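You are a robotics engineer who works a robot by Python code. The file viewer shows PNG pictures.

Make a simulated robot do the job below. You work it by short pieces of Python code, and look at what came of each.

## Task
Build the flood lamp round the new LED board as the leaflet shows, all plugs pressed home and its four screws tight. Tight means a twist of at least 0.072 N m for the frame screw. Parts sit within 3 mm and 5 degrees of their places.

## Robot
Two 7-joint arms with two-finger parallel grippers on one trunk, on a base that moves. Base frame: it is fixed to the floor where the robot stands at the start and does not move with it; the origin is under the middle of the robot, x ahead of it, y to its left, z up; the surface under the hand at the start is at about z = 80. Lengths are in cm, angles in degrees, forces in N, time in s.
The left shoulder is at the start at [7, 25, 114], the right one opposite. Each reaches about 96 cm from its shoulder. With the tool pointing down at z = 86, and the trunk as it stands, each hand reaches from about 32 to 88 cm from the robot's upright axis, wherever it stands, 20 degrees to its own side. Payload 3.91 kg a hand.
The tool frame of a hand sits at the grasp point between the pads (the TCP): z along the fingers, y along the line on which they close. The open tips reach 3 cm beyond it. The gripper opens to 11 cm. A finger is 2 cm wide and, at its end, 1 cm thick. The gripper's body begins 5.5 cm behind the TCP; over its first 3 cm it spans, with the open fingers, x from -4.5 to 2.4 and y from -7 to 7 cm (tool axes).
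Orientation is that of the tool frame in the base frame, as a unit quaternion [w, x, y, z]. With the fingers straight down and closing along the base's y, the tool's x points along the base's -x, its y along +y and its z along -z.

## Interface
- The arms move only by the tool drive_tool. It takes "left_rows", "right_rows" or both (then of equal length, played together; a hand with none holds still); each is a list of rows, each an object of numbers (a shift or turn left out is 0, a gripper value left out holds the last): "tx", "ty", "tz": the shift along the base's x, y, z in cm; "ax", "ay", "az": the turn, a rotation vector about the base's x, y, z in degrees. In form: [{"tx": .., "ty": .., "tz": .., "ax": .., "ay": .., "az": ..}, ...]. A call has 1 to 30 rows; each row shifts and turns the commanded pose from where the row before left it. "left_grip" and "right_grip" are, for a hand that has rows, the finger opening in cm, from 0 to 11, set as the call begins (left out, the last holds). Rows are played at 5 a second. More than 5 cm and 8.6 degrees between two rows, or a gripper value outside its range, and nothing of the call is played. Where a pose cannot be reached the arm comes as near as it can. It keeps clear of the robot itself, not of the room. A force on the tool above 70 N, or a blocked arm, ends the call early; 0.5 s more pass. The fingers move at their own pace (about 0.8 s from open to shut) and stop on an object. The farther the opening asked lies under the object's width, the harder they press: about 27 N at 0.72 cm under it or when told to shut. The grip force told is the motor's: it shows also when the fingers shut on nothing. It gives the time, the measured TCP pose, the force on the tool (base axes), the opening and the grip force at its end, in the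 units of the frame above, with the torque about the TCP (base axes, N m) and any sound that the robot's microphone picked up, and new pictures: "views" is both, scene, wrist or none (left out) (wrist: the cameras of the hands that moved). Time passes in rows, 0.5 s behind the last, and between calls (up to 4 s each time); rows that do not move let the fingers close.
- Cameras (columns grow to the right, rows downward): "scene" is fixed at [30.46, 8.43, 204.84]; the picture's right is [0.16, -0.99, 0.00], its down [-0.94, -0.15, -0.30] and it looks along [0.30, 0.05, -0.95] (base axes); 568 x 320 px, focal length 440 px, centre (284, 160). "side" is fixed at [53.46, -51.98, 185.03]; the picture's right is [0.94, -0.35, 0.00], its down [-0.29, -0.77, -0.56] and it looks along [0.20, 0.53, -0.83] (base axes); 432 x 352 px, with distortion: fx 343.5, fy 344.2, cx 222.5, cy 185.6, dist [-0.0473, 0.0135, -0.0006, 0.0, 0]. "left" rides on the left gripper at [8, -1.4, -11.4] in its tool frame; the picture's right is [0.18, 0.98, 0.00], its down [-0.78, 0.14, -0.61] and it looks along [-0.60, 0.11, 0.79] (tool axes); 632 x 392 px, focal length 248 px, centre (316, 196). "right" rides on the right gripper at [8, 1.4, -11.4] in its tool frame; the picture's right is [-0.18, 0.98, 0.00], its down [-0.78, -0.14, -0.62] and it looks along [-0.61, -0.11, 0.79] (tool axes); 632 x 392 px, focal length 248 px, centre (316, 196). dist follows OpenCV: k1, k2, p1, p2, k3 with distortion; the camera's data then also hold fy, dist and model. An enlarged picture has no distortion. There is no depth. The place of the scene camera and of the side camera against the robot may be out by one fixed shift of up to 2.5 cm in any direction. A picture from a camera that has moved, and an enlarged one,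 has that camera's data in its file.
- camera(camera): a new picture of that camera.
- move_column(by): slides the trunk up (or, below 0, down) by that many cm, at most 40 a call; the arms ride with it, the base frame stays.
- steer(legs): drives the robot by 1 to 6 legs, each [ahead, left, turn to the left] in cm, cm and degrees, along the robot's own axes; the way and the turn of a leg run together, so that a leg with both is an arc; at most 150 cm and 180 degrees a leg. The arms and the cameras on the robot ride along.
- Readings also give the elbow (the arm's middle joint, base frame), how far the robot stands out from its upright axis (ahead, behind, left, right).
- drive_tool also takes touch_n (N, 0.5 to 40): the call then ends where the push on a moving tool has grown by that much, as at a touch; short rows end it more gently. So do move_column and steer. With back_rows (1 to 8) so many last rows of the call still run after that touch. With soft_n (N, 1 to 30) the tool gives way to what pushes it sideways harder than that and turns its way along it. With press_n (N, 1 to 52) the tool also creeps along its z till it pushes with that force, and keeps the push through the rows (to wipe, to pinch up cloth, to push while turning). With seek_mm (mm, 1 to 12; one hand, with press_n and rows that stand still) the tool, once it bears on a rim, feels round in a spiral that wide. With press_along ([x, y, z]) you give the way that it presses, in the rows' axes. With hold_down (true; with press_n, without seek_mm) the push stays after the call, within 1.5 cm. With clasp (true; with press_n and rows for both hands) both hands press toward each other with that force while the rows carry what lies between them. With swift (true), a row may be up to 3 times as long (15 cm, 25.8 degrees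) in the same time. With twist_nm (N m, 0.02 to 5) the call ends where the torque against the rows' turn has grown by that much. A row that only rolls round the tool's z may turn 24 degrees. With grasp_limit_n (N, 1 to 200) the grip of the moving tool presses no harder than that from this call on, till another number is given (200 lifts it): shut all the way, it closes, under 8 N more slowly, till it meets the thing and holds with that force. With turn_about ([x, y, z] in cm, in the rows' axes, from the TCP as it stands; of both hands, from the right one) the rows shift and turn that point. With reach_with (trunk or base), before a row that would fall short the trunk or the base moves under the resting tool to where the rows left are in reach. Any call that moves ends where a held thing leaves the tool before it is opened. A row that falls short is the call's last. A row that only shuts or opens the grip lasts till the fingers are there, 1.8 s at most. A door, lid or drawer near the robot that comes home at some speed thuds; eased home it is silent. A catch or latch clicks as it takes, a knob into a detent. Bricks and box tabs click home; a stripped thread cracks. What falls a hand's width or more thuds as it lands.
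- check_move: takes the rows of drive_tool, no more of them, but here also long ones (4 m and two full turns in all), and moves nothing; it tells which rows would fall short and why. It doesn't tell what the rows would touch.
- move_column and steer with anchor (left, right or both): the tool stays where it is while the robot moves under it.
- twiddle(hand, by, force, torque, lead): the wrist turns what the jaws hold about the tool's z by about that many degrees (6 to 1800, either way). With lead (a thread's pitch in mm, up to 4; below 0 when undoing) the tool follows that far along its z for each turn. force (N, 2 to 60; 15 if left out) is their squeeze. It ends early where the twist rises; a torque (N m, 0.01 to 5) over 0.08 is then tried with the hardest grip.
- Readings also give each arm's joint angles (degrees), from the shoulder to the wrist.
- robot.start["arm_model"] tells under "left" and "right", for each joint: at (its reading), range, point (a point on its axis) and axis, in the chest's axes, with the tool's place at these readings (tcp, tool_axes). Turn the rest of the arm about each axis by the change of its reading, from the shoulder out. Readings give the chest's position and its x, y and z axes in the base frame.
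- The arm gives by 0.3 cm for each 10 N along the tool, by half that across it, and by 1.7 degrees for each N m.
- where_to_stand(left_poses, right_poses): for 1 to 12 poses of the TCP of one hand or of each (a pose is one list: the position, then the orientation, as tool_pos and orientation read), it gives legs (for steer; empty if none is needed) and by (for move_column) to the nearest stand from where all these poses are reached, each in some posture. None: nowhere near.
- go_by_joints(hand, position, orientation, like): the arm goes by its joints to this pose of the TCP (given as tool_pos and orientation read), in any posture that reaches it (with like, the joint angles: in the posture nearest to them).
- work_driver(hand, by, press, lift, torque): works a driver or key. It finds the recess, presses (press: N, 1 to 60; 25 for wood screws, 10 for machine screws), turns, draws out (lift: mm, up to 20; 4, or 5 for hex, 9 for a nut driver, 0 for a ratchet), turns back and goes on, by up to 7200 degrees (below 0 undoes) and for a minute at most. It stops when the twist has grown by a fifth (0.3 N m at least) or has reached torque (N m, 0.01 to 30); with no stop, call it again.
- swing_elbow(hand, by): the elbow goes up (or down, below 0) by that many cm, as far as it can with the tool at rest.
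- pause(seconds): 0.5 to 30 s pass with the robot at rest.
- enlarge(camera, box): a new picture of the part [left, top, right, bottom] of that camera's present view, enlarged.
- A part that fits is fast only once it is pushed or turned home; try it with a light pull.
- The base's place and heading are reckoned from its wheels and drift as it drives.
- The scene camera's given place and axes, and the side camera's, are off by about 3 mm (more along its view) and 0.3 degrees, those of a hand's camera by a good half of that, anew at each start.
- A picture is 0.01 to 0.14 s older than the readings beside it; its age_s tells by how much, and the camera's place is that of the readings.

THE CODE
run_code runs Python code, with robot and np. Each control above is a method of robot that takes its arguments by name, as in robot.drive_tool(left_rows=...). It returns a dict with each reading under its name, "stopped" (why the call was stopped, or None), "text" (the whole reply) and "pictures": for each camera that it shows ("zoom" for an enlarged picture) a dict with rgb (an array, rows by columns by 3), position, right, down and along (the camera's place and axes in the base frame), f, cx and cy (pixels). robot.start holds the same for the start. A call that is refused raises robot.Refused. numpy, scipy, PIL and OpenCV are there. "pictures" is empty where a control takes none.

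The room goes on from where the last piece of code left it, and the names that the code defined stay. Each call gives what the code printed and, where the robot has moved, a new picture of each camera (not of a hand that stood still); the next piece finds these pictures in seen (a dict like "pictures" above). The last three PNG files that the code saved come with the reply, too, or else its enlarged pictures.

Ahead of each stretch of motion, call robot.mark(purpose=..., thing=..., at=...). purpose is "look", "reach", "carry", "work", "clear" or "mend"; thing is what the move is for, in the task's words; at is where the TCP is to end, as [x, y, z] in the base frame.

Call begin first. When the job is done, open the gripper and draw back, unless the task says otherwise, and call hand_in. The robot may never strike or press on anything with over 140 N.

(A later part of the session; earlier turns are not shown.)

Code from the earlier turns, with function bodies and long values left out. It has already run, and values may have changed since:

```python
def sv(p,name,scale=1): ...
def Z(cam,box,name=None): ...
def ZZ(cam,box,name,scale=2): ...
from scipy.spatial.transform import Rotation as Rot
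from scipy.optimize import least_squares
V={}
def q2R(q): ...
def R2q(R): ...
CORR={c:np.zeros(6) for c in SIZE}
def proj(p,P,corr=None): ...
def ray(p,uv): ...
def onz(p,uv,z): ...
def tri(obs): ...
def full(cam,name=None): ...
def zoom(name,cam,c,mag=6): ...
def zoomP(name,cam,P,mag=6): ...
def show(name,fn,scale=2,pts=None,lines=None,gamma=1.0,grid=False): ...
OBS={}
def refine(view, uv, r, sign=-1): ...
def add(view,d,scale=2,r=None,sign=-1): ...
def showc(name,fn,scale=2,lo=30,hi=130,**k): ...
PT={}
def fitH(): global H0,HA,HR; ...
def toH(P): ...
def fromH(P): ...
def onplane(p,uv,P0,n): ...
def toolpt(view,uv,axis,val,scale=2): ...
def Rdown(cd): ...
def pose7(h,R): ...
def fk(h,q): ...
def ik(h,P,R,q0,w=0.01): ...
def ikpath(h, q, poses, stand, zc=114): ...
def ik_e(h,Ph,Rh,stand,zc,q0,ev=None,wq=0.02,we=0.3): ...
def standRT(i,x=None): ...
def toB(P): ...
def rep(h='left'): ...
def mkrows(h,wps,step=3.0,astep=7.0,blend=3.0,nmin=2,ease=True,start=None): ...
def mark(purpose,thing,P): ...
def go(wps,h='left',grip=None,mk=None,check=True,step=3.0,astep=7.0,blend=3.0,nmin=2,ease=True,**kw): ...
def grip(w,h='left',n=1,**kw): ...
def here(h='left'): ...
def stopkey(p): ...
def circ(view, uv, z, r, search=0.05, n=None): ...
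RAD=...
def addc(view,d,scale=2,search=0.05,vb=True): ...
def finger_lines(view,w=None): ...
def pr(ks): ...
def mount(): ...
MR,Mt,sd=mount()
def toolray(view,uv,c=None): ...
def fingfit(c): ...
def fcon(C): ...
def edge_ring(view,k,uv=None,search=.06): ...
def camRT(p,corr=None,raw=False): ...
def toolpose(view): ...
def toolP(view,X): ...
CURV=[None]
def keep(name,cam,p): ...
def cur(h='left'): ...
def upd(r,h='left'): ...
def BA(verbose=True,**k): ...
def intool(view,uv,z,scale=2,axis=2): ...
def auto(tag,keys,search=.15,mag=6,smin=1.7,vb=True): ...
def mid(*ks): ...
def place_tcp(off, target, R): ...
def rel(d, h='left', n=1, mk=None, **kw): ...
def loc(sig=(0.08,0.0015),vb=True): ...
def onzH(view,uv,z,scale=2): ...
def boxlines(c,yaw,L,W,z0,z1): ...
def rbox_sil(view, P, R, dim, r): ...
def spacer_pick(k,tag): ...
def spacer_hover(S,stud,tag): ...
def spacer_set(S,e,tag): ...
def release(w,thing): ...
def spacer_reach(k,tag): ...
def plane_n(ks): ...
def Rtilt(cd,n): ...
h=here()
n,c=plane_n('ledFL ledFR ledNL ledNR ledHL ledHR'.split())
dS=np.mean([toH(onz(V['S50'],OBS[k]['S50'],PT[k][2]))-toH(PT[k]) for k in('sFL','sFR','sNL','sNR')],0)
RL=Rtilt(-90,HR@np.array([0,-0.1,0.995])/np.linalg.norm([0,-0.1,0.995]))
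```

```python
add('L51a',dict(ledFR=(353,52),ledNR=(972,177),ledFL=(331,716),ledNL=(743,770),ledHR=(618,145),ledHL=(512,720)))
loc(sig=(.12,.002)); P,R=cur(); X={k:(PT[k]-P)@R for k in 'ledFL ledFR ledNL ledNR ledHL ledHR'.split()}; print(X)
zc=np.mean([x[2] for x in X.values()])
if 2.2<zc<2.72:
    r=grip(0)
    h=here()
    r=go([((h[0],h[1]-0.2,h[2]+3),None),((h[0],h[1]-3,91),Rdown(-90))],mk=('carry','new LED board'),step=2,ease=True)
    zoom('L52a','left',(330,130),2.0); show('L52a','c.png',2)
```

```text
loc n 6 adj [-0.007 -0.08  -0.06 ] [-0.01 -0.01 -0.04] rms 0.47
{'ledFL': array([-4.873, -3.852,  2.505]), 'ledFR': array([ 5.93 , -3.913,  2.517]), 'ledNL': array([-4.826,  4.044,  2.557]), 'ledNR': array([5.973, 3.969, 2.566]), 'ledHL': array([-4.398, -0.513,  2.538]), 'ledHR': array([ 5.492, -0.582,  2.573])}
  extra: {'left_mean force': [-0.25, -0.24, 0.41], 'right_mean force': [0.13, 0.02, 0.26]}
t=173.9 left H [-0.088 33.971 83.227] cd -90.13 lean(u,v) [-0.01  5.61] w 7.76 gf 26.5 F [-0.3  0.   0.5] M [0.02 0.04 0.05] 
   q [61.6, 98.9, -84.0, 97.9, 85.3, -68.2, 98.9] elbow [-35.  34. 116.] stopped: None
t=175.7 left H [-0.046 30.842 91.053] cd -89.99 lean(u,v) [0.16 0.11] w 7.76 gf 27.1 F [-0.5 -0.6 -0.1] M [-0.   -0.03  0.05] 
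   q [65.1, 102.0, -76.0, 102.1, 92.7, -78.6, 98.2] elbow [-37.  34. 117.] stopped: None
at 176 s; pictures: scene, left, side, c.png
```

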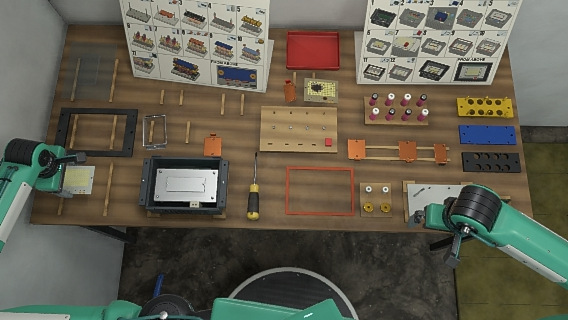

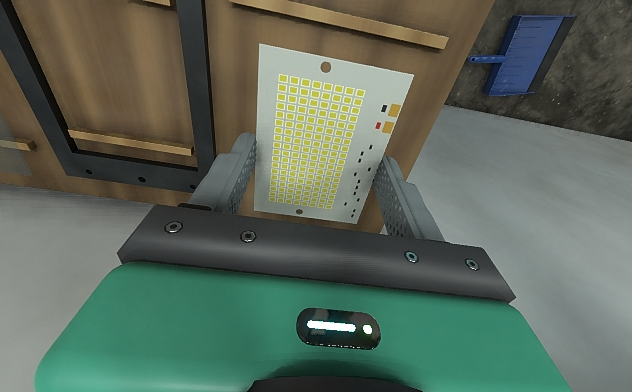

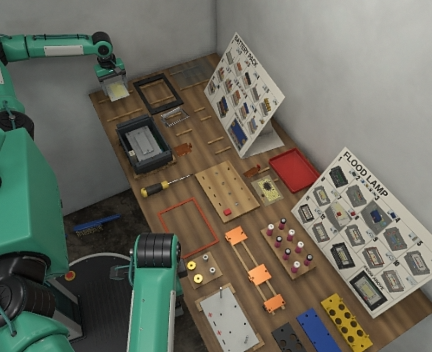

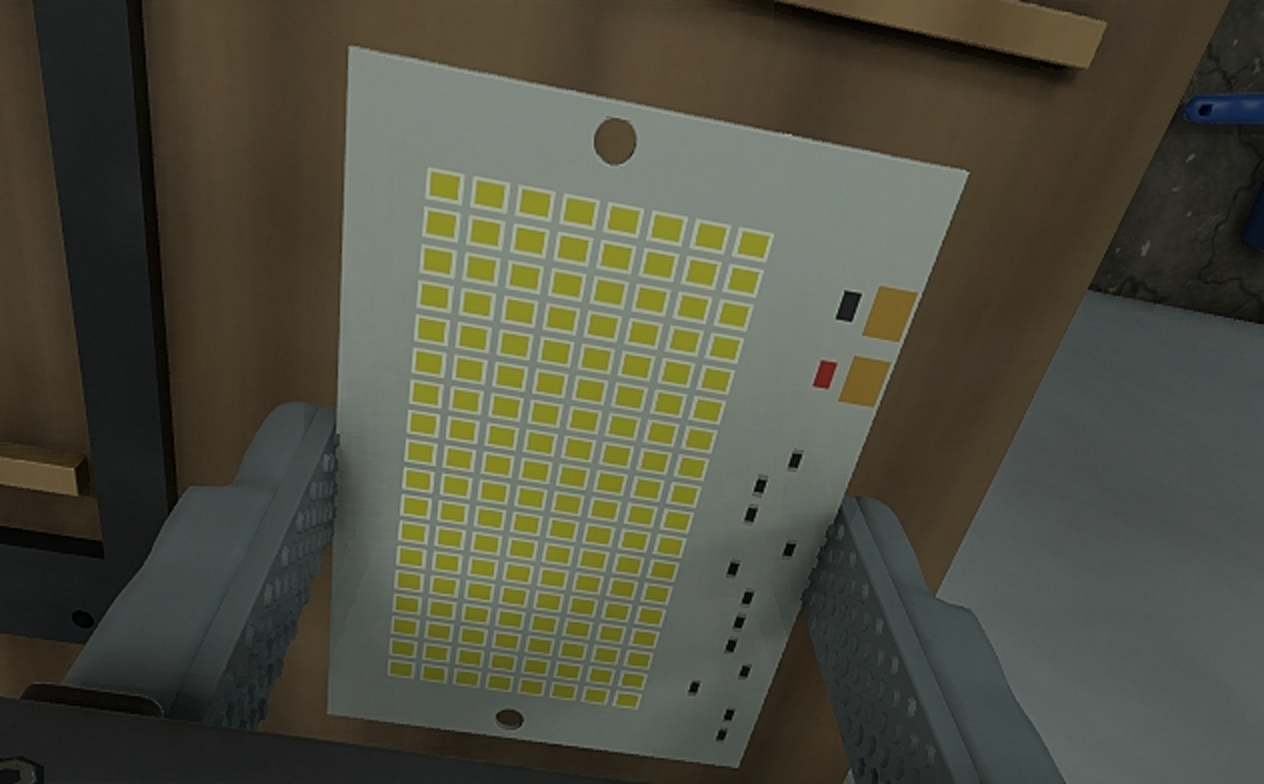

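```python
def toolproj(view,X):
    p=V[view]; c=CORR['left']; Rm=MR@Rot.from_rotvec(c[3:]).as_matrix(); Y=(np.asarray(X)-(Mt+MR@c[:3]))@Rm
    return np.stack([p['f']*Y[...,0]/Y[...,2]+p['cx'],p['f']*Y[...,1]/Y[...,2]+p['cy']],-1)
def fit_inhand(obs,R0,t0,sig=(0.5,0.05)):
    # obs: list of (view, model point, uv at 2x); returns part->tool
    def f(x):
        R=Rot.from_rotvec(x[3:]).as_matrix()@R0
        return np.concatenate([toolproj(v,R@np.array(m)+t0+x[:3])-np.array(uv)/2 for v,m,uv in obs]+[x[:3]/sig[0],x[3:]/sig[1]])
    s=least_squares(f,np.zeros(6)); print('inhand d',s.x[:3],np.degrees(s.x[3:]),'res',s.fun[:-6].round(1))
    return Rot.from_rotvec(s.x[3:]).as_matrix()@R0,t0+s.x[:3]
def tcp_for(part,target,yaw=0):
    # TCP pose (H position, W rotation) that puts the part's frame at target, square to the housing
    Rp,tp=part; Rt=HR@Rot.from_euler('z',yaw,degrees=True).as_matrix()@Rp.T; return toH(fromH(target)-Rt@tp),Rt
def part_pose(part):
    P,R=cur(); Rh=HR.T@R@part[0]; return toH(P+R@part[1]),np.degrees(Rot.from_matrix(Rh).as_rotvec())
R0=Rdown(-90).T@HR
LEDM=dict(FR=(3.335,-5.4,0),NR=(-4.555,-5.4,0),FL=(3.335,5.4,0),NL=(-4.555,5.4,0),HR=(0,-4.945,0),HL=(0,4.945,0))
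uv=dict(FR=(349,46),NR=(969,172),FL=(327,713),NL=(740,767),HR=(615,141),HL=(509,718))
LED=fit_inhand([('L52a',LEDM[k],uv[k]) for k in uv],R0,np.array([0.55,-0.6,2.55])); print(LED[1])
T,Rt=tcp_for(LED,(-0.05,-0.03,87.5)); print(T,np.degrees(Rot.from_matrix(Rt@Rdown(-90).T).as_rotvec()))
r=go([((0,20,93.5),None),((T[0],T[1],93.5),Rt),(T,Rt)],mk=('carry','new LED board'),step=2.8,blend=[4,2])
auto('L53','sFR sNR pR tFR tNR so1 so2 tFL tNL',search=.25,smin=1.5); loc(sig=(.12,.0015)); rep(); print(part_pose(LED))
zoom('L53a','left',(330,62),6); show('L53a','a.png',1.5,pts=[PT['qR']],gamma=.8)
zoomP('D53','side',fromH((0,-2,86)),6); show('D53','c.png',2.5,gamma=.7)
```

```text
inhand d [ 0.043 -0.01  -0.003] [ 0.076  0.013 -0.362] res [ 0.1 -0.1  0.2 -0.2  0.5  0.  -0.7 -0.  -0.3  0.1  0.1  0.3]
[ 0.593 -0.61   2.547]
[-0.653  0.566 90.048] [ 0.002  0.077 -0.362]
t=179.4 left H [-0.669  0.463 89.958] cd -90.31 lean(u,v) [-0.61 -0.12] w 7.76 gf 27.0 F [ 0.5 -0.8  0.4] M [0.   0.   0.02] 
   q [66.1, 78.0, -72.2, 129.7, 83.1, -88.8, 148.5] elbow [-22.  31. 111.] stopped: None
tNR 0.16,0.03 r0.12 s2.3; so1 0.08,0.03 r0.18 s3.3; so2 0.08,0.03 r0.18 s3.3; tFL(X) 0.01,-0.10 r0.13 s1.8; tNL(X) 0.06,-0.08 r0.14 s1.0
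loc n 3 adj [-0.127 -0.047 -0.045] [-0.04 -0.   -0.21] rms 1.85
t=179.4 left H [-0.774  0.431 89.907] cd -90.52 lean(u,v) [-0.62 -0.16] w 7.76 gf 27.0 F [ 0.5 -0.8  0.4] M [0.   0.   0.02] 
   q [66.1, 78.0, -72.2, 129.7, 83.1, -88.8, 148.5] elbow [-22.  31. 111.] stopped: None
(array([-0.197, -0.174, 87.355]), array([-0.177,  0.543, -0.156]))
at 179 s; pictures: scene, left, side, a.png, c.png
```

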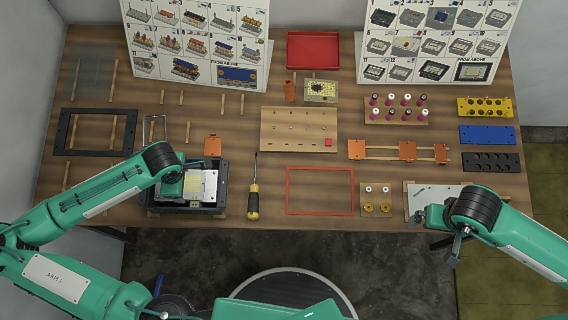

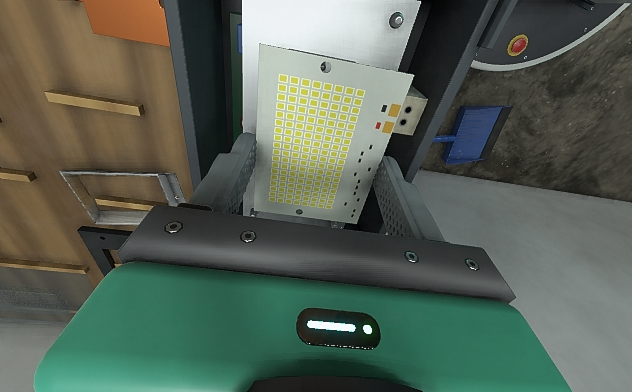

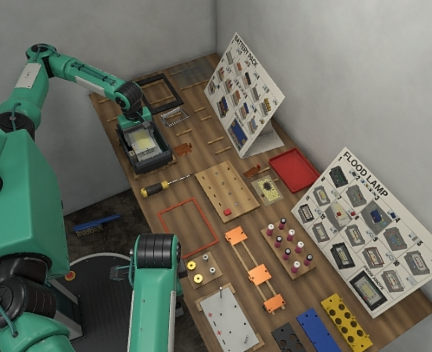

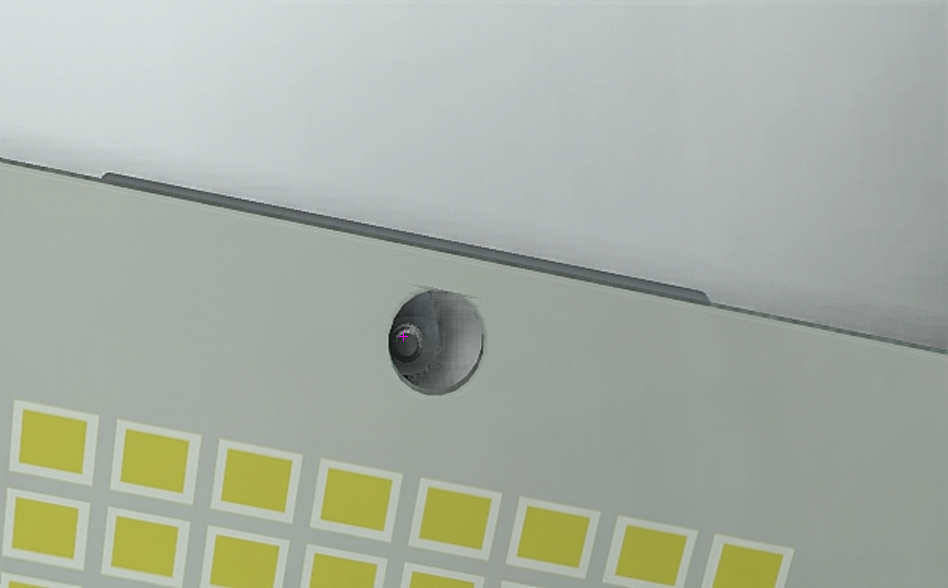

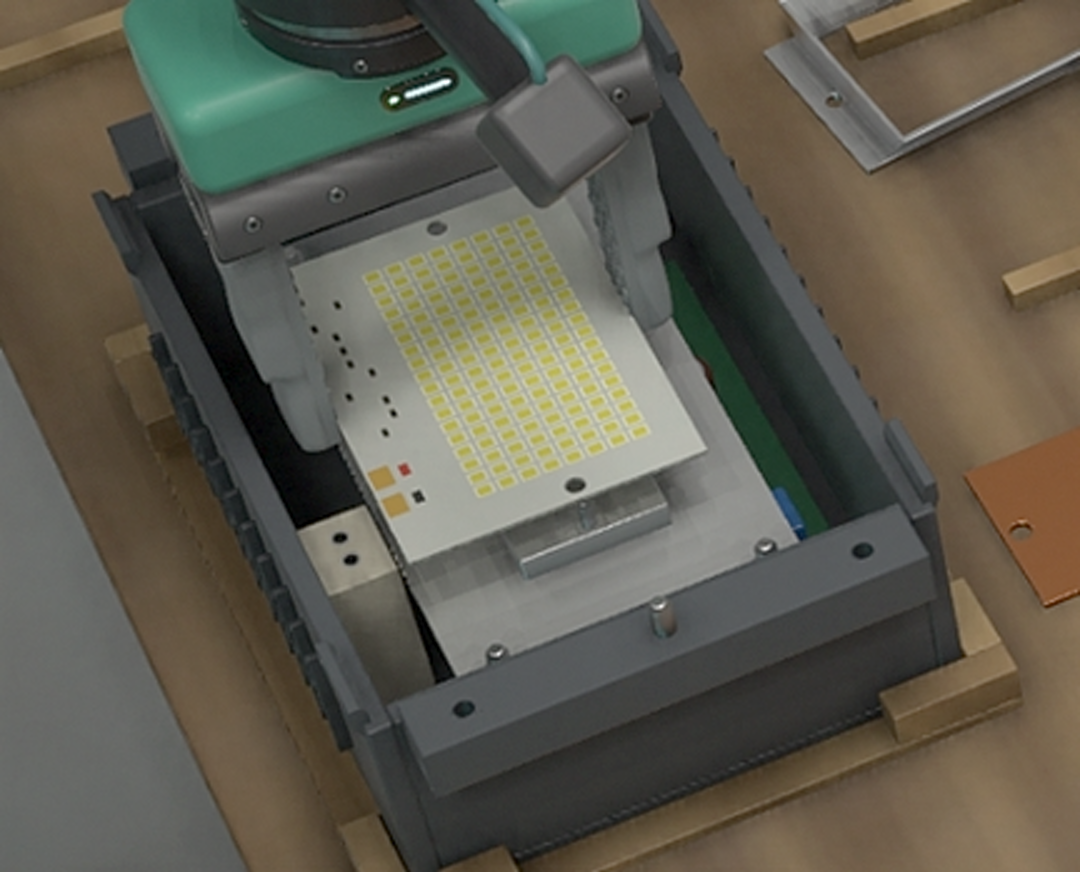

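```python
pin=onzH('L53a',(406,343),86.62,1.5); hole=onzH('L53a',(437,342),87.355,1.5); print(pin,hole,pin-hole)
print('side: left hole',onzH('D53',(437,228),87.34,2.5)-dS,'right hole',onzH('D53',(575,485),87.37,2.5)-dS)
e=pin-hole; p0,rv=part_pose(LED)
T,Rt=tcp_for(LED,(p0[0]+e[0]*.95,p0[1]+e[1]*.95,87.0),yaw=-0.05)
r=go([(T,Rt),(T-[0,0,1.4],Rt)],mk=('carry','new LED board'),step=0.22,blend=0.1,touch_n=4,ease=False)
print(part_pose(LED))
zoom('L54a','left',(330,130),2); show('L54a','a.png',2,gamma=.8)
zoomP('D54','side',fromH((0,-2,86)),6); show('D54','c.png',2.5,gamma=.7)
```

```text
[-0.1   -4.952 86.62 ] [-0.224 -5.118 87.355] [ 0.124  0.166 -0.735]
side: left hole [-0.137  4.905 87.34 ] right hole [-0.168 -5.004 87.37 ]
t=181.6 left H [-0.586  0.643 88.36 ] cd -90.28 lean(u,v) [ 0.32 -0.05] w 7.76 gf 26.6 F [ 0.6 -0.7  2.6] M [ 0.02 -0.01  0.05] 
   q [64.3, 78.4, -73.2, 129.7, 80.4, -86.4, 148.3] elbow [-22.  31. 110.] stopped: None
(array([ 0.036,  0.045, 85.817]), array([-0.066, -0.4  ,  0.085]))
at 182 s; pictures: scene, left, side, a.png, c.png
```

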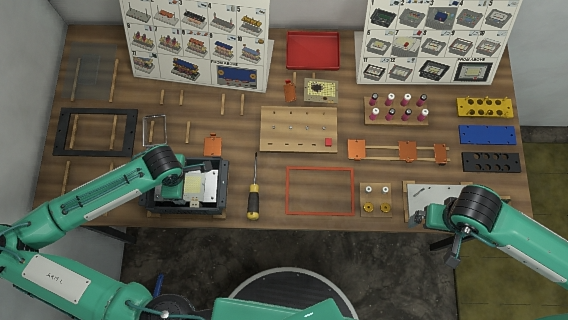

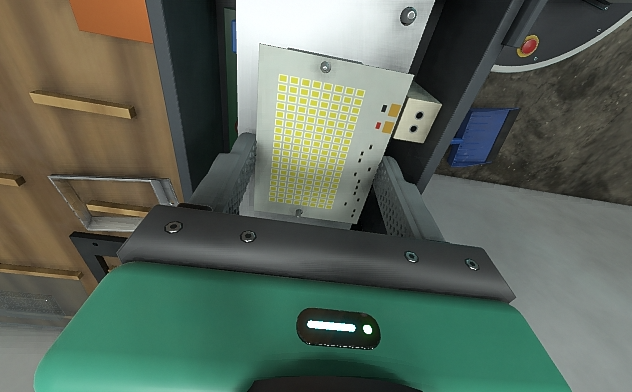

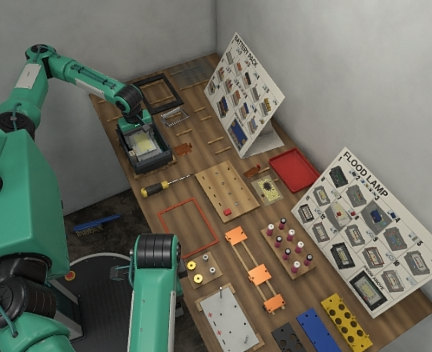

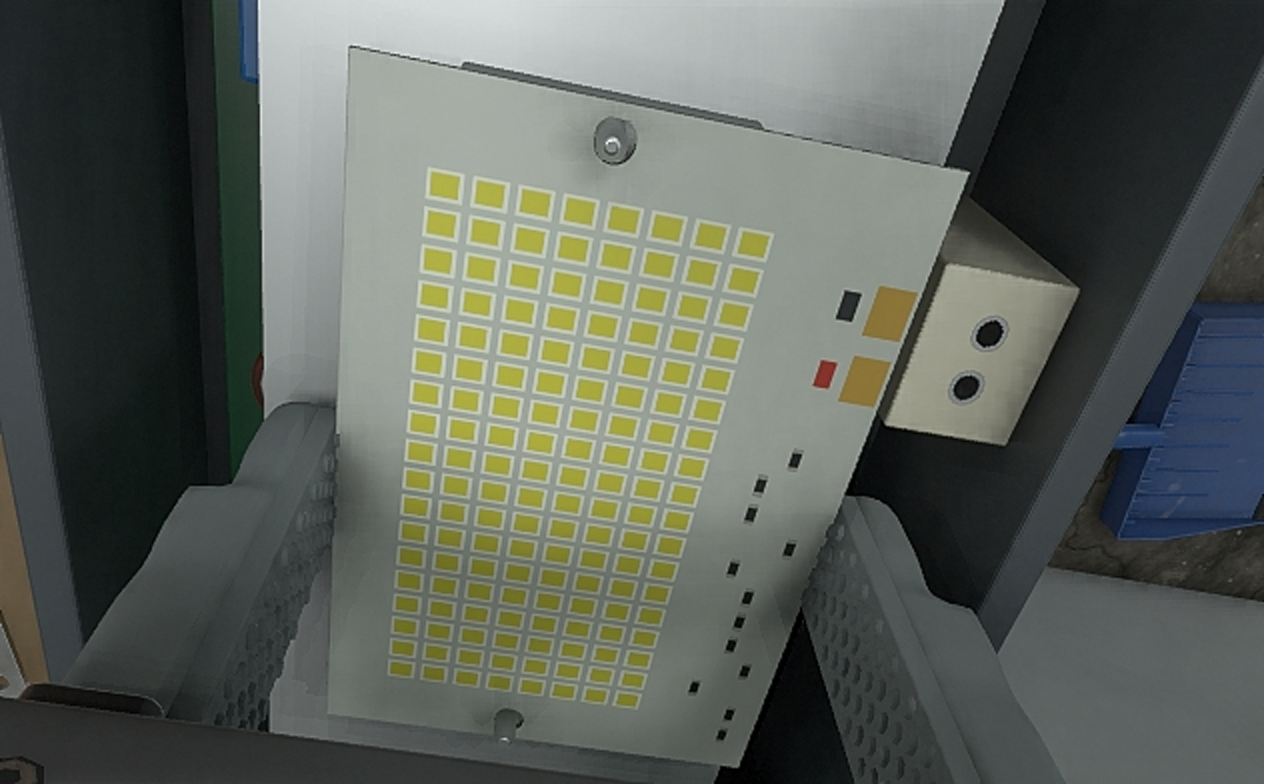

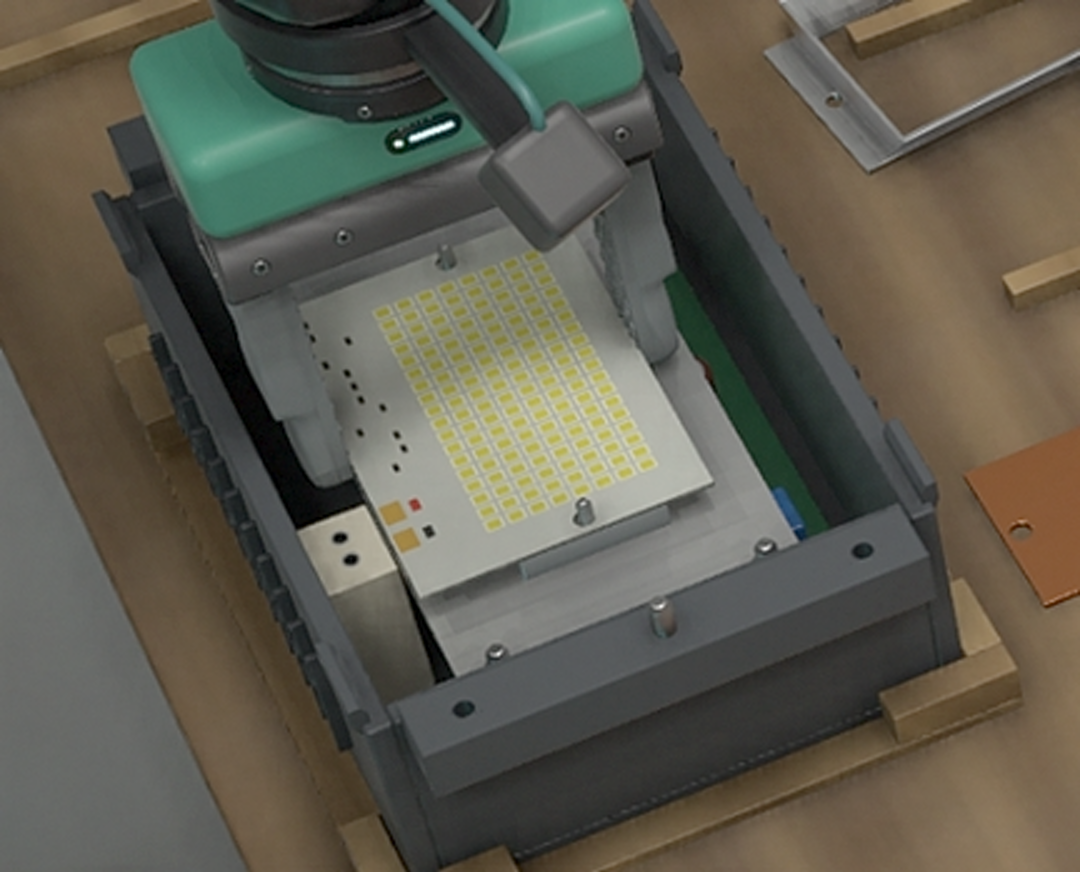

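```python
release(8.4,'new LED board')
pr('plFL plFR plNL plNR')
h=here()
r=go([((h[0],h[1],93.5),None),((4,-12,94),Rdown(235))],mk=('reach','red plug'),step=3.2,astep=8,blend=[2],ease=False)
r=go([((14.55,-40.3,92),Rdown(180)),((14.55,-40.3,86.7),Rdown(180))],mk=('reach','red plug'),step=3.2,astep=8,grip=2.8)
auto('L55','sc2 sc3 sc4',search=.25,smin=1.5)
zoom('L55a','left',(340,140),4); show('L55a','a.png',2,gamma=.8,pts=[PT[k] for k in 'plFL plFR plNL plNR slreNR slreNL slreFR slreFL'.split()])
zoomP('S55','scene',fromH((0,0,85)),5); show('S55','b.png',1.5,gamma=.8)
```

```text
extra: {'left_mean force': [0.14, 0.13, 0.11], 'right_mean force': [-0.11, -0.25, -0.06]}
t=182.4 left H [-0.696  0.679 88.341] cd -90.31 lean(u,v) [ 0.28 -0.05] w 8.39 gf 0.1 F [-0.  -0.3 -0.9] M [0.   0.02 0.01] 
   q [64.2, 78.4, -73.2, 129.7, 80.3, -86.3, 148.3] elbow [-22.  31. 110.] stopped: None
plFL 15.76,-39.35,82.71; plFR 15.76,-41.12,82.72; plNL 13.54,-39.37,82.65; plNR 13.56,-41.11,82.66
t=184.2 left H [  4.041 -11.851  94.011] cd -124.89 lean(u,v) [0.17 0.01] w 8.39 gf 0.0 F [-0.1  0.3  0.4] M [ 0.01 -0.01  0.03] 
   q [72.7, 55.7, -70.9, 122.9, 84.0, -99.0, 128.1] elbow [ -9.  22. 107.] stopped: None
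t=188.0 left H [ 14.642 -40.395  86.616] cd -180.00 lean(u,v) [-0.04  0.31] w 2.8 gf 0.1 F [ 0.5 -0.2  0.1] M [-0.01  0.    0.  ] 
   q [76.2, 11.8, -82.2, 80.0, 75.7, -92.6, 74.8] elbow [  2.  -5. 105.] stopped: None
sc2 0.10,-0.01 r0.29 s2.0; sc3(X) 0.11,-0.05 r0.29 s1.1; sc4 0.12,-0.02 r0.32 s1.7
at 188 s; pictures: scene, left, side, a.png, b.png
```

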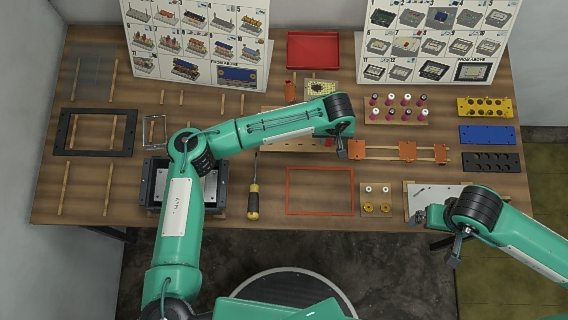

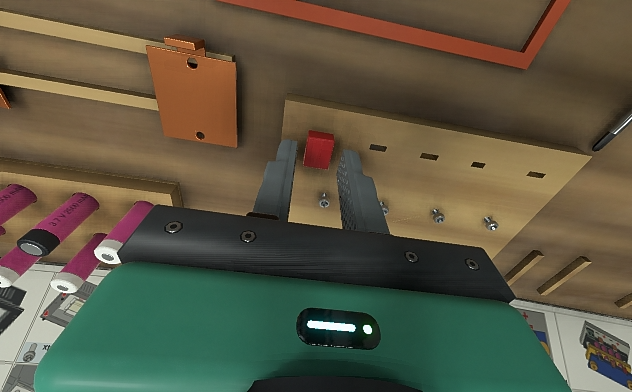

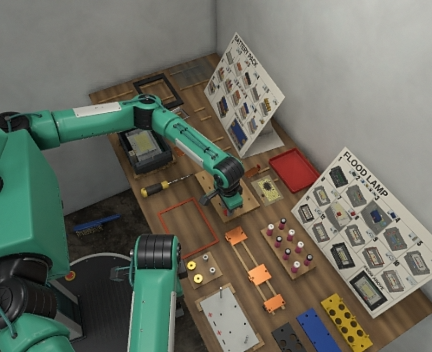

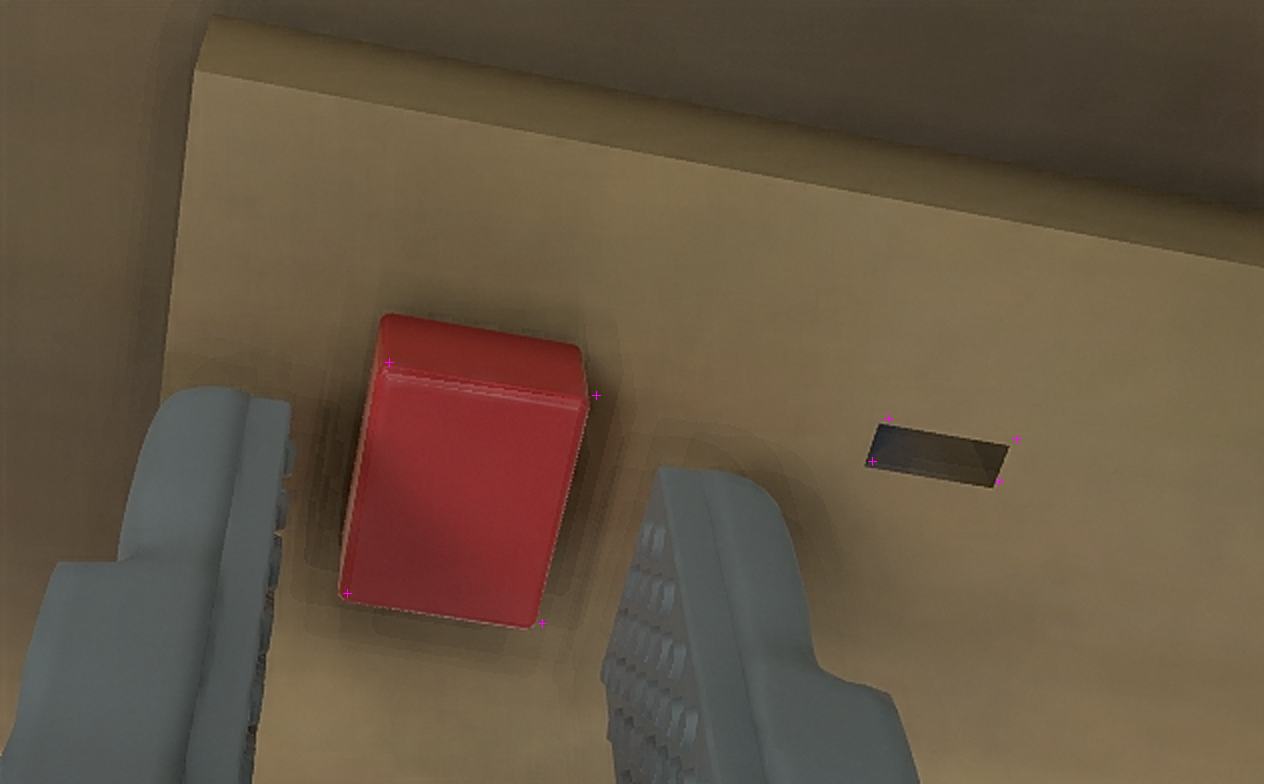

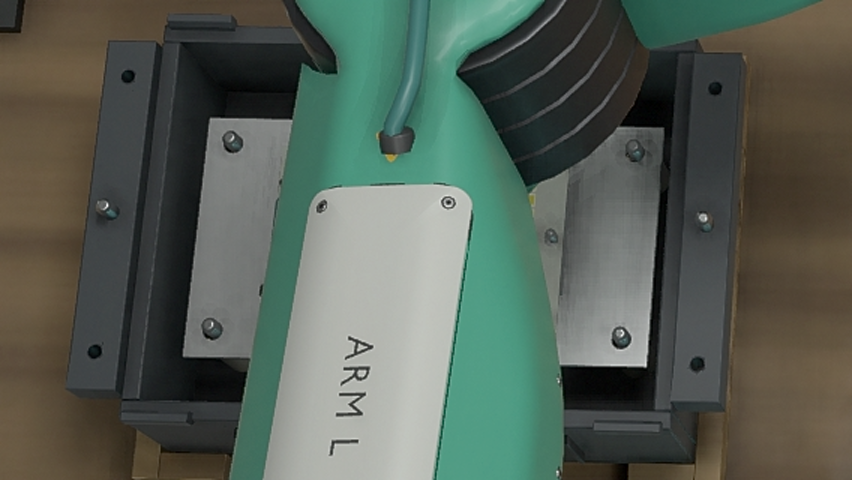

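```python
add('L55a',dict(slreNR=(880,423),slreNL=(1009,446),slreFR=(865,466),slreFL=(993,488),kNR=(195,69)))
loc(sig=(.12,.0015)); rep()
X=np.array([onzH('L55a',uv,82.7) for uv in [(381,369),(591,404),(339,600),(536,630)]]); print(X,X.mean(0)); c=X.mean(0)
r=go([((14.55,c[1],84.8),None)],mk=('reach','red plug'),step=1.0)
r=grip(0)
zoom('L56a','left',(345,150),4); auto('L56','sc2 sc3 sc4',search=.25,smin=1.5)
h=here()
r=go([((h[0],h[1],h[2]+4),None)],mk=('carry','red plug'),step=1.2)
zoom('L57a','left',(345,140),4); auto('L57','sc1 sc2 sc3 sc4',search=.25,smin=1.5)
show('L56a','a.png',2,gamma=.8); show('L57a','b.png',2,gamma=.8)
```

```text
loc n 7 adj [-0.025  0.05  -0.056] [-0.    0.05  0.05] rms 1.15
t=188.0 left H [ 14.611 -40.334  86.552] cd -179.95 lean(u,v) [-0.1   0.31] w 2.8 gf 0.1 F [ 0.5 -0.2  0.1] M [-0.01  0.    0.  ] 
   q [76.2, 11.8, -82.2, 80.0, 75.7, -92.6, 74.8] elbow [  2.  -5. 105.] stopped: None
[[ 13.546 -41.118  82.7  ]
 [ 13.537 -39.356  82.7  ]
 [ 15.776 -41.124  82.7  ]
 [ 15.765 -39.34   82.7  ]] [ 14.656 -40.234  82.7  ]
t=189.1 left H [ 14.441 -40.316  84.821] cd -179.98 lean(u,v) [-0.01  0.32] w 2.8 gf 0.0 F [ 0.5  1.2 -1.1] M [-0.03  0.01 -0.02] 
   q [74.9, 11.8, -82.8, 79.7, 74.6, -91.4, 74.6] elbow [  2.  -5. 104.] stopped: None
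  extra: {'left_mean force': [-0.17, -0.15, 0.01], 'right_mean force': [0.25, -0.15, -0.01]}
t=189.7 left H [ 14.425 -40.323  84.824] cd -179.98 lean(u,v) [-0.09  0.36] w 1.7 gf 27.2 F [ 0.5 -0.6 -0.7] M [-0.01 -0.02 -0.02] 
   q [74.9, 11.7, -82.8, 79.6, 74.6, -91.5, 74.6] elbow [  2.  -5. 104.] stopped: None
sc2 -0.04,-0.07 r0.29 s1.9; sc3 -0.04,-0.05 r0.32 s1.5; sc4 -0.03,-0.04 r0.32 s1.7
t=191.2 left H [ 14.438 -40.285  88.774] cd -179.99 lean(u,v) [-0.12  0.36] w 1.7 gf 27.5 F [-0.1  0.4  0.4] M [ 0.    0.03 -0.04] 
   q [77.4, 11.9, -80.6, 80.9, 76.6, -94.8, 75.3] elbow [  2.  -5. 106.] stopped: None
sc1 -0.13,-0.01 r0.29 s1.5; sc2 -0.08,-0.06 r0.28 s2.1; sc3 -0.09,-0.02 r0.32 s1.7; sc4 -0.07,-0.00 r0.32 s1.8
at 191 s; pictures: scene, left, side, a.png, b.png
```

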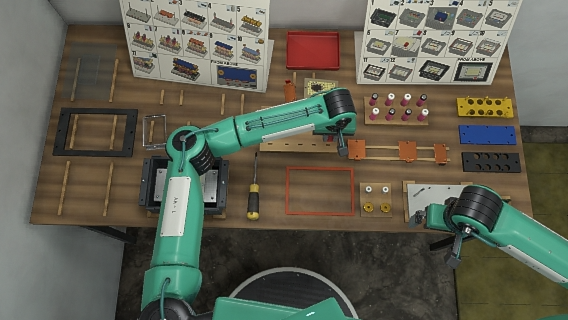

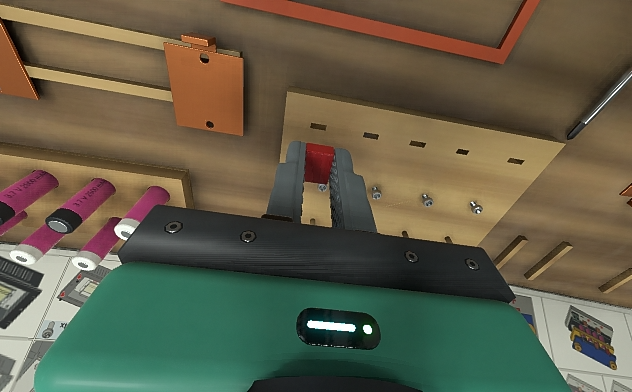

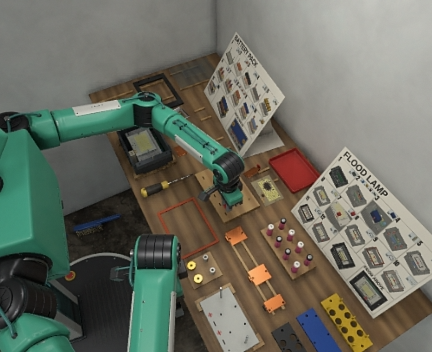

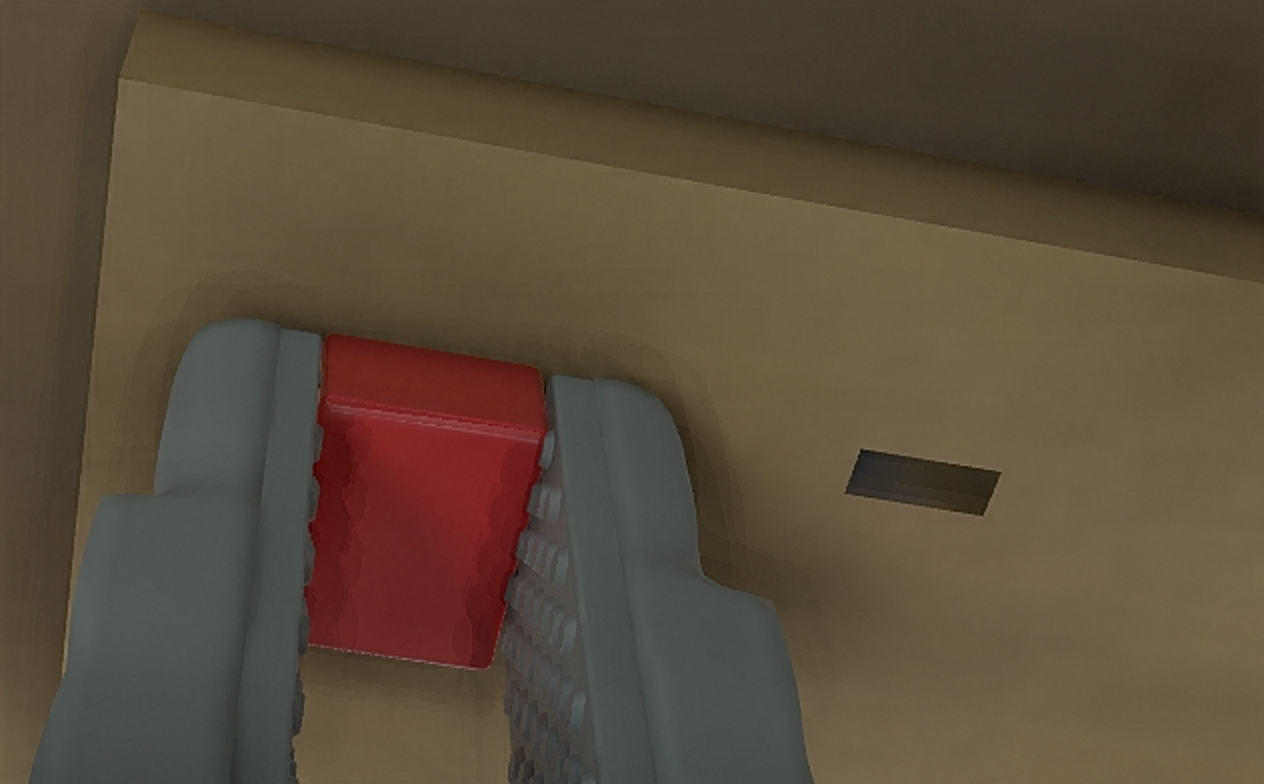

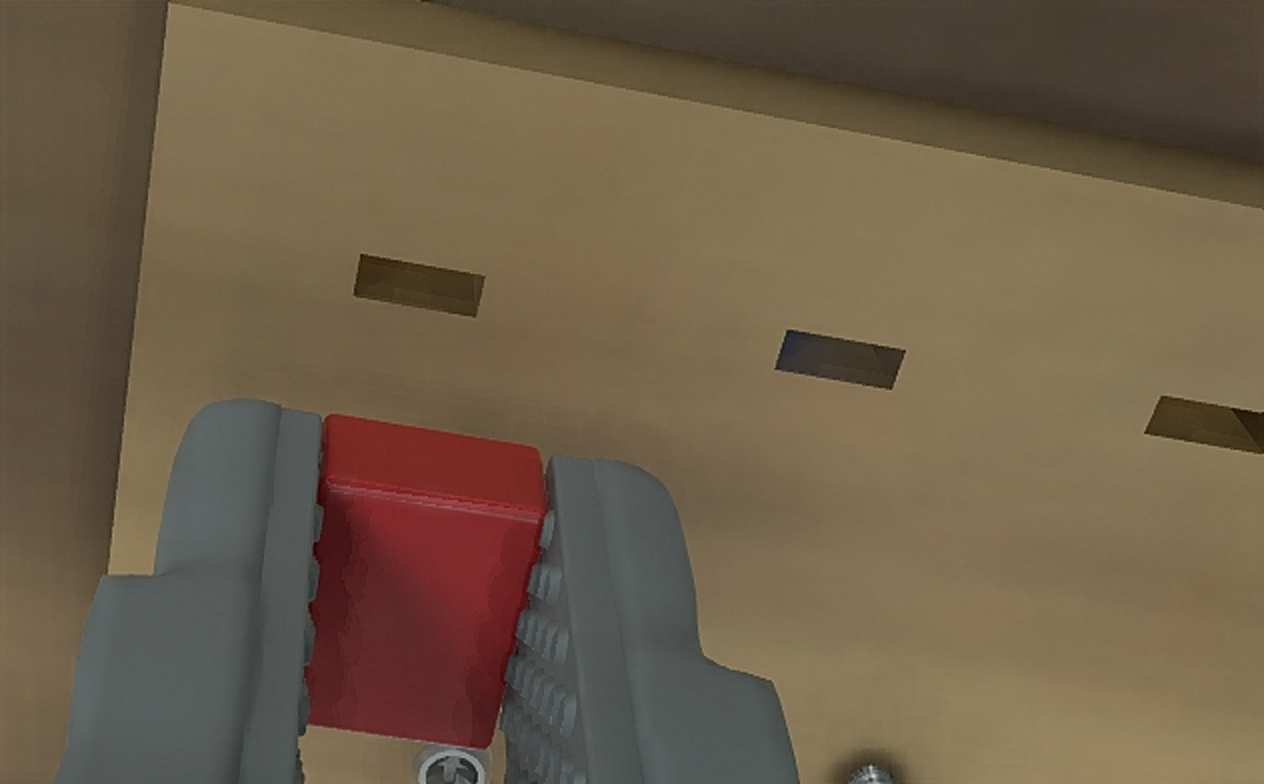

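```python
add('L56a',dict(slreNR=(861,449),slreNL=(1001,472),slreFR=(845,493),slreFL=(984,516)))
add('L57a',dict(slreNR=(788,330),slreNL=(906,350),slreFR=(775,369),slreFL=(893,390)))
c0=CURV[0]; CURV[0]='L56a'; loc(sig=(.12,.0015)); G=toolpose('L56a'); CURV[0]=c0; loc(sig=(.12,.0015))
zs=np.mean([PT[k][2] for k in('slreNR','slreNL','slreFR','slreFL')])
X=np.array([onzH('L57a',uv,zs) for uv in [(360,254),(485,276),(354,295),(476,317)]]); print(X,X.mean(0),toH(mid('slreNR','slreNL','slreFR','slreFL')))
PL=(fromH(X.mean(0))-G[0])@G[1]; print('slot in tool',PL,toH(G[0]))
zt=G[0][2]-82.7; Y=np.array([intool('L56a',uv,zt) for uv in [(324,403),(547,438),(304,645),(490,670)]]); print(Y,Y.mean(0))
PL[1]=(PL[1]+Y[:,1].mean())/2
T=place_tcp(PL,(-5.8,-3.0,85.93),Rdown(180)); print(T); h=here()
r=go([((h[0],h[1],h[2]+2),None),((8,-24,94.5),Rdown(180)),((T[0],T[1],94.5),Rdown(180)),(T+[0,0,1.7],Rdown(180))],mk=('carry','red plug'),step=3,blend=[2,5,2])
auto('L58','so1 so2 sNR sNL sFR sFL pR pL tNR tNL tFR tFL',search=.25,smin=1.5); loc(sig=(.12,.0015)); rep(); P,R=cur(); print('plug',toH(P+R@PL))
zoom('L58a','left',(322,145),5); show('L58a','a.png',2,gamma=.8,pts=[PT['so1'],PT['so2']])
```

```text
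loc n 7 adj [0.039 0.076 0.006] [ 0.02  0.05 -0.04] rms 0.98
loc n 8 adj [0.048 0.056 0.015] [ 0.01  0.   -0.15] rms 0.98
[[ 13.762 -40.858  81.562]
 [ 13.763 -39.628  81.562]
 [ 14.179 -40.847  81.562]
 [ 14.189 -39.629  81.562]] [ 13.973 -40.241  81.562] [ 13.985 -35.944  81.562]
slot in tool [ 0.485 -0.008  3.263] [ 14.466 -40.255  84.824]
[[ 0.918 -0.865  2.124]
 [ 0.936  0.856  2.124]
 [-1.301 -0.676  2.124]
 [-1.267  0.881  2.124]] [-0.178  0.049  2.124]
[-5.315 -3.021 89.193]
t=196.0 left H [-5.294 -3.165 90.825] cd -179.87 lean(u,v) [ 0.01 -0.42] w 1.7 gf 26.5 F [-0.4 -0.2 -0.7] M [ 0.01 -0.02 -0.03] 
   q [66.4, 76.9, -73.0, 138.6, 82.0, -89.5, 68.7] elbow [-21.  31. 111.] stopped: None
so1 0.08,-0.04 r0.18 s3.4; so2 0.09,-0.04 r0.18 s2.5; sNR 0.10,-0.02 r0.25 s2.9; sNL 0.03,-0.10 r0.25 s2.4; sFR(X) 0.24,0.01 r0.23 s0.3; sFL(X) -0.23,0.19 r0.23 s0.2; pR(X) -0.22,-0.15 r0.15 s0.6; pL(X) -0.03,-0.22 r0.17 s0.2; tNR 0.10,-0.03 r0.13 s2.3; tNL(X) -0.02,-0.15 r0.11 s1.5; tFR(X) -0.11,-0.21 r0.11 s0.2; tFL(X) -0.18,0.04 r0.15 s0.2
loc n 5 adj [-0.101  0.022  0.041] [ 0.06  0.03 -0.13] rms 0.28
t=196.0 left H [-5.393 -3.134 90.864] cd -180.00 lean(u,v) [-0.01 -0.35] w 1.7 gf 26.5 F [-0.4 -0.2 -0.7] M [ 0.01 -0.02 -0.03] 
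   q [66.4, 76.9, -73.0, 138.6, 82.0, -89.5, 68.7] elbow [-21.  31. 111.] stopped: None
plug [-5.879 -3.133 87.601]
at 196 s; pictures: scene, left, side, a.png
```

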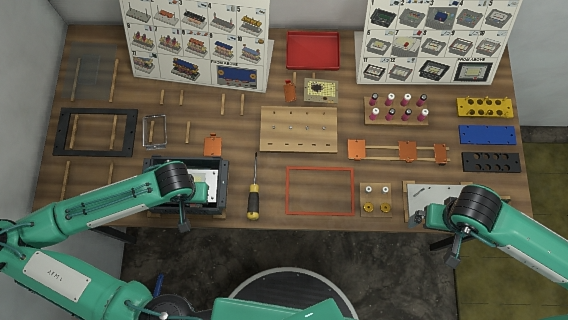

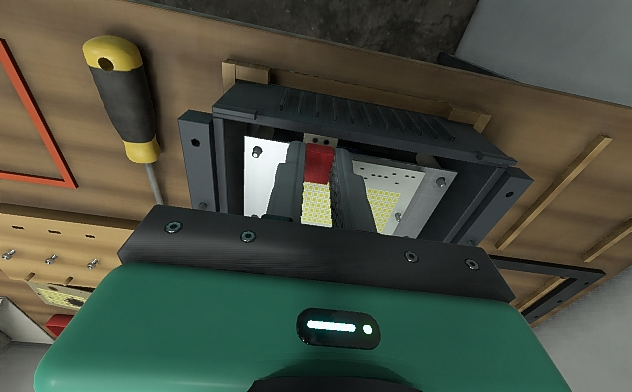

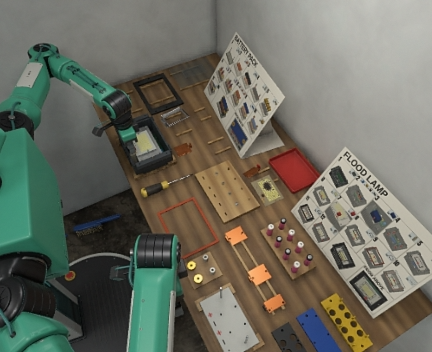

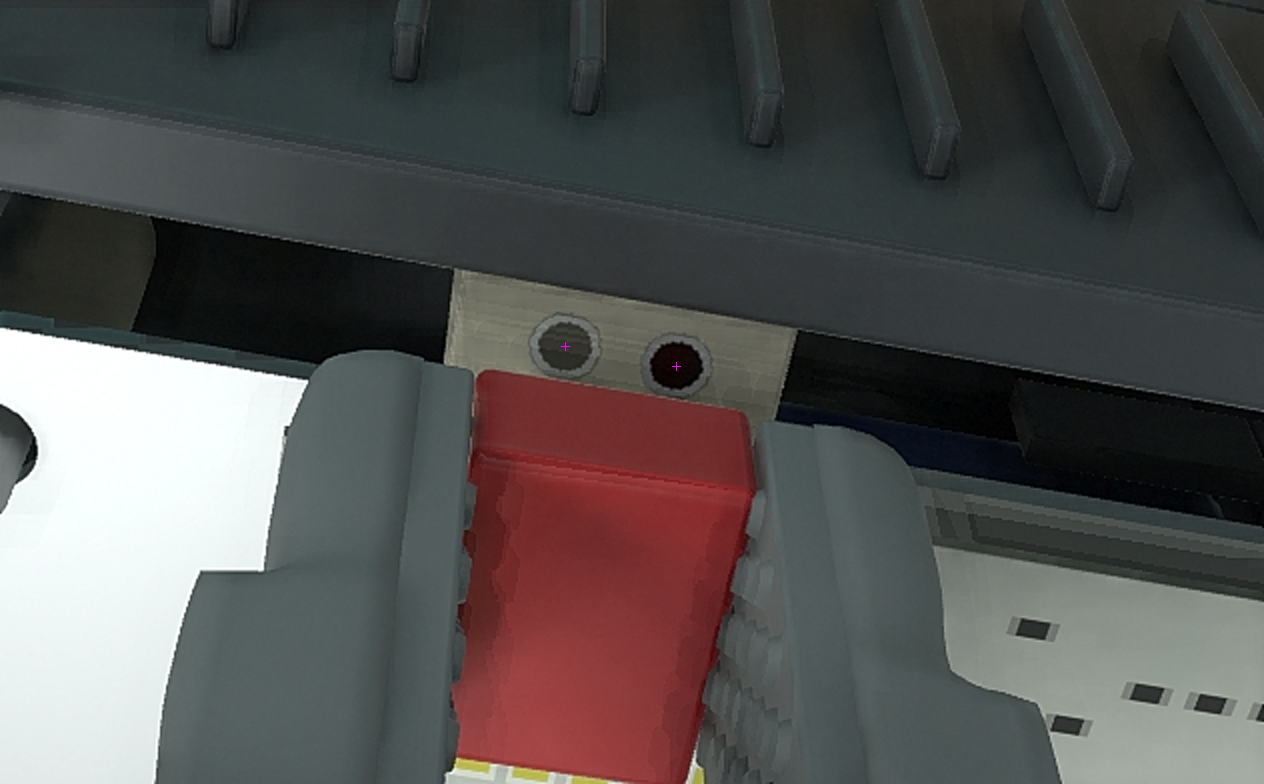

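```python
zoom('L58d','left',(125,110),2.4)
PL[1]=-0.005; P,R=cur(); e=toH(mid('so1','so2'))-toH(P+R@PL); print(e)
r=rel([(e[0]*.8,e[1]*.8,-0.55),(0,0,-0.9)],n=[2,6],mk=('work','red plug'),touch_n=4)
auto('L59','sNR sNL tNR tNL',search=.25,smin=1.5); loc(sig=(.12,.0015)); P,R=cur(); print('plug',toH(P+R@PL))
zoom('L59a','left',(322,145),5); show('L59a','a.png',1.5,gamma=.8)
```

```text
[ 0.082  0.154 -1.662]
  extra: {'stopped in row 7 (left hand)': "the force on the tool changed by as much as was asked; the commanded pose now lies on the row's line, as far along as the tool got"}
t=198.0 left H [-5.178 -3.115 89.882] cd -179.98 lean(u,v) [ 0.04 -0.46] w 1.7 gf 26.9 F [ 0.1 -0.1 -0.1] M [ 0.01 -0.   -0.03] 
   q [65.2, 76.9, -73.7, 138.2, 80.5, -88.5, 68.4] elbow [-21.  31. 110.] stopped: stopped in row 7 (left hand): the force on the tool changed by as much as was asked; the commanded pose now lies on the row's line, as far along as the tool got
sNR 0.17,-0.10 r0.26 s2.9; sNL 0.11,-0.14 r0.25 s2.4; tNR 0.17,-0.10 r0.13 s2.2; tNL(X) 0.06,-0.19 r0.12 s1.5
loc n 3 adj [-0.162  0.068  0.014] [ 0.08  0.04 -0.08] rms 0.30
plug [-5.818 -3.046 86.632]
at 198 s; pictures: scene, left, side, a.png
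```

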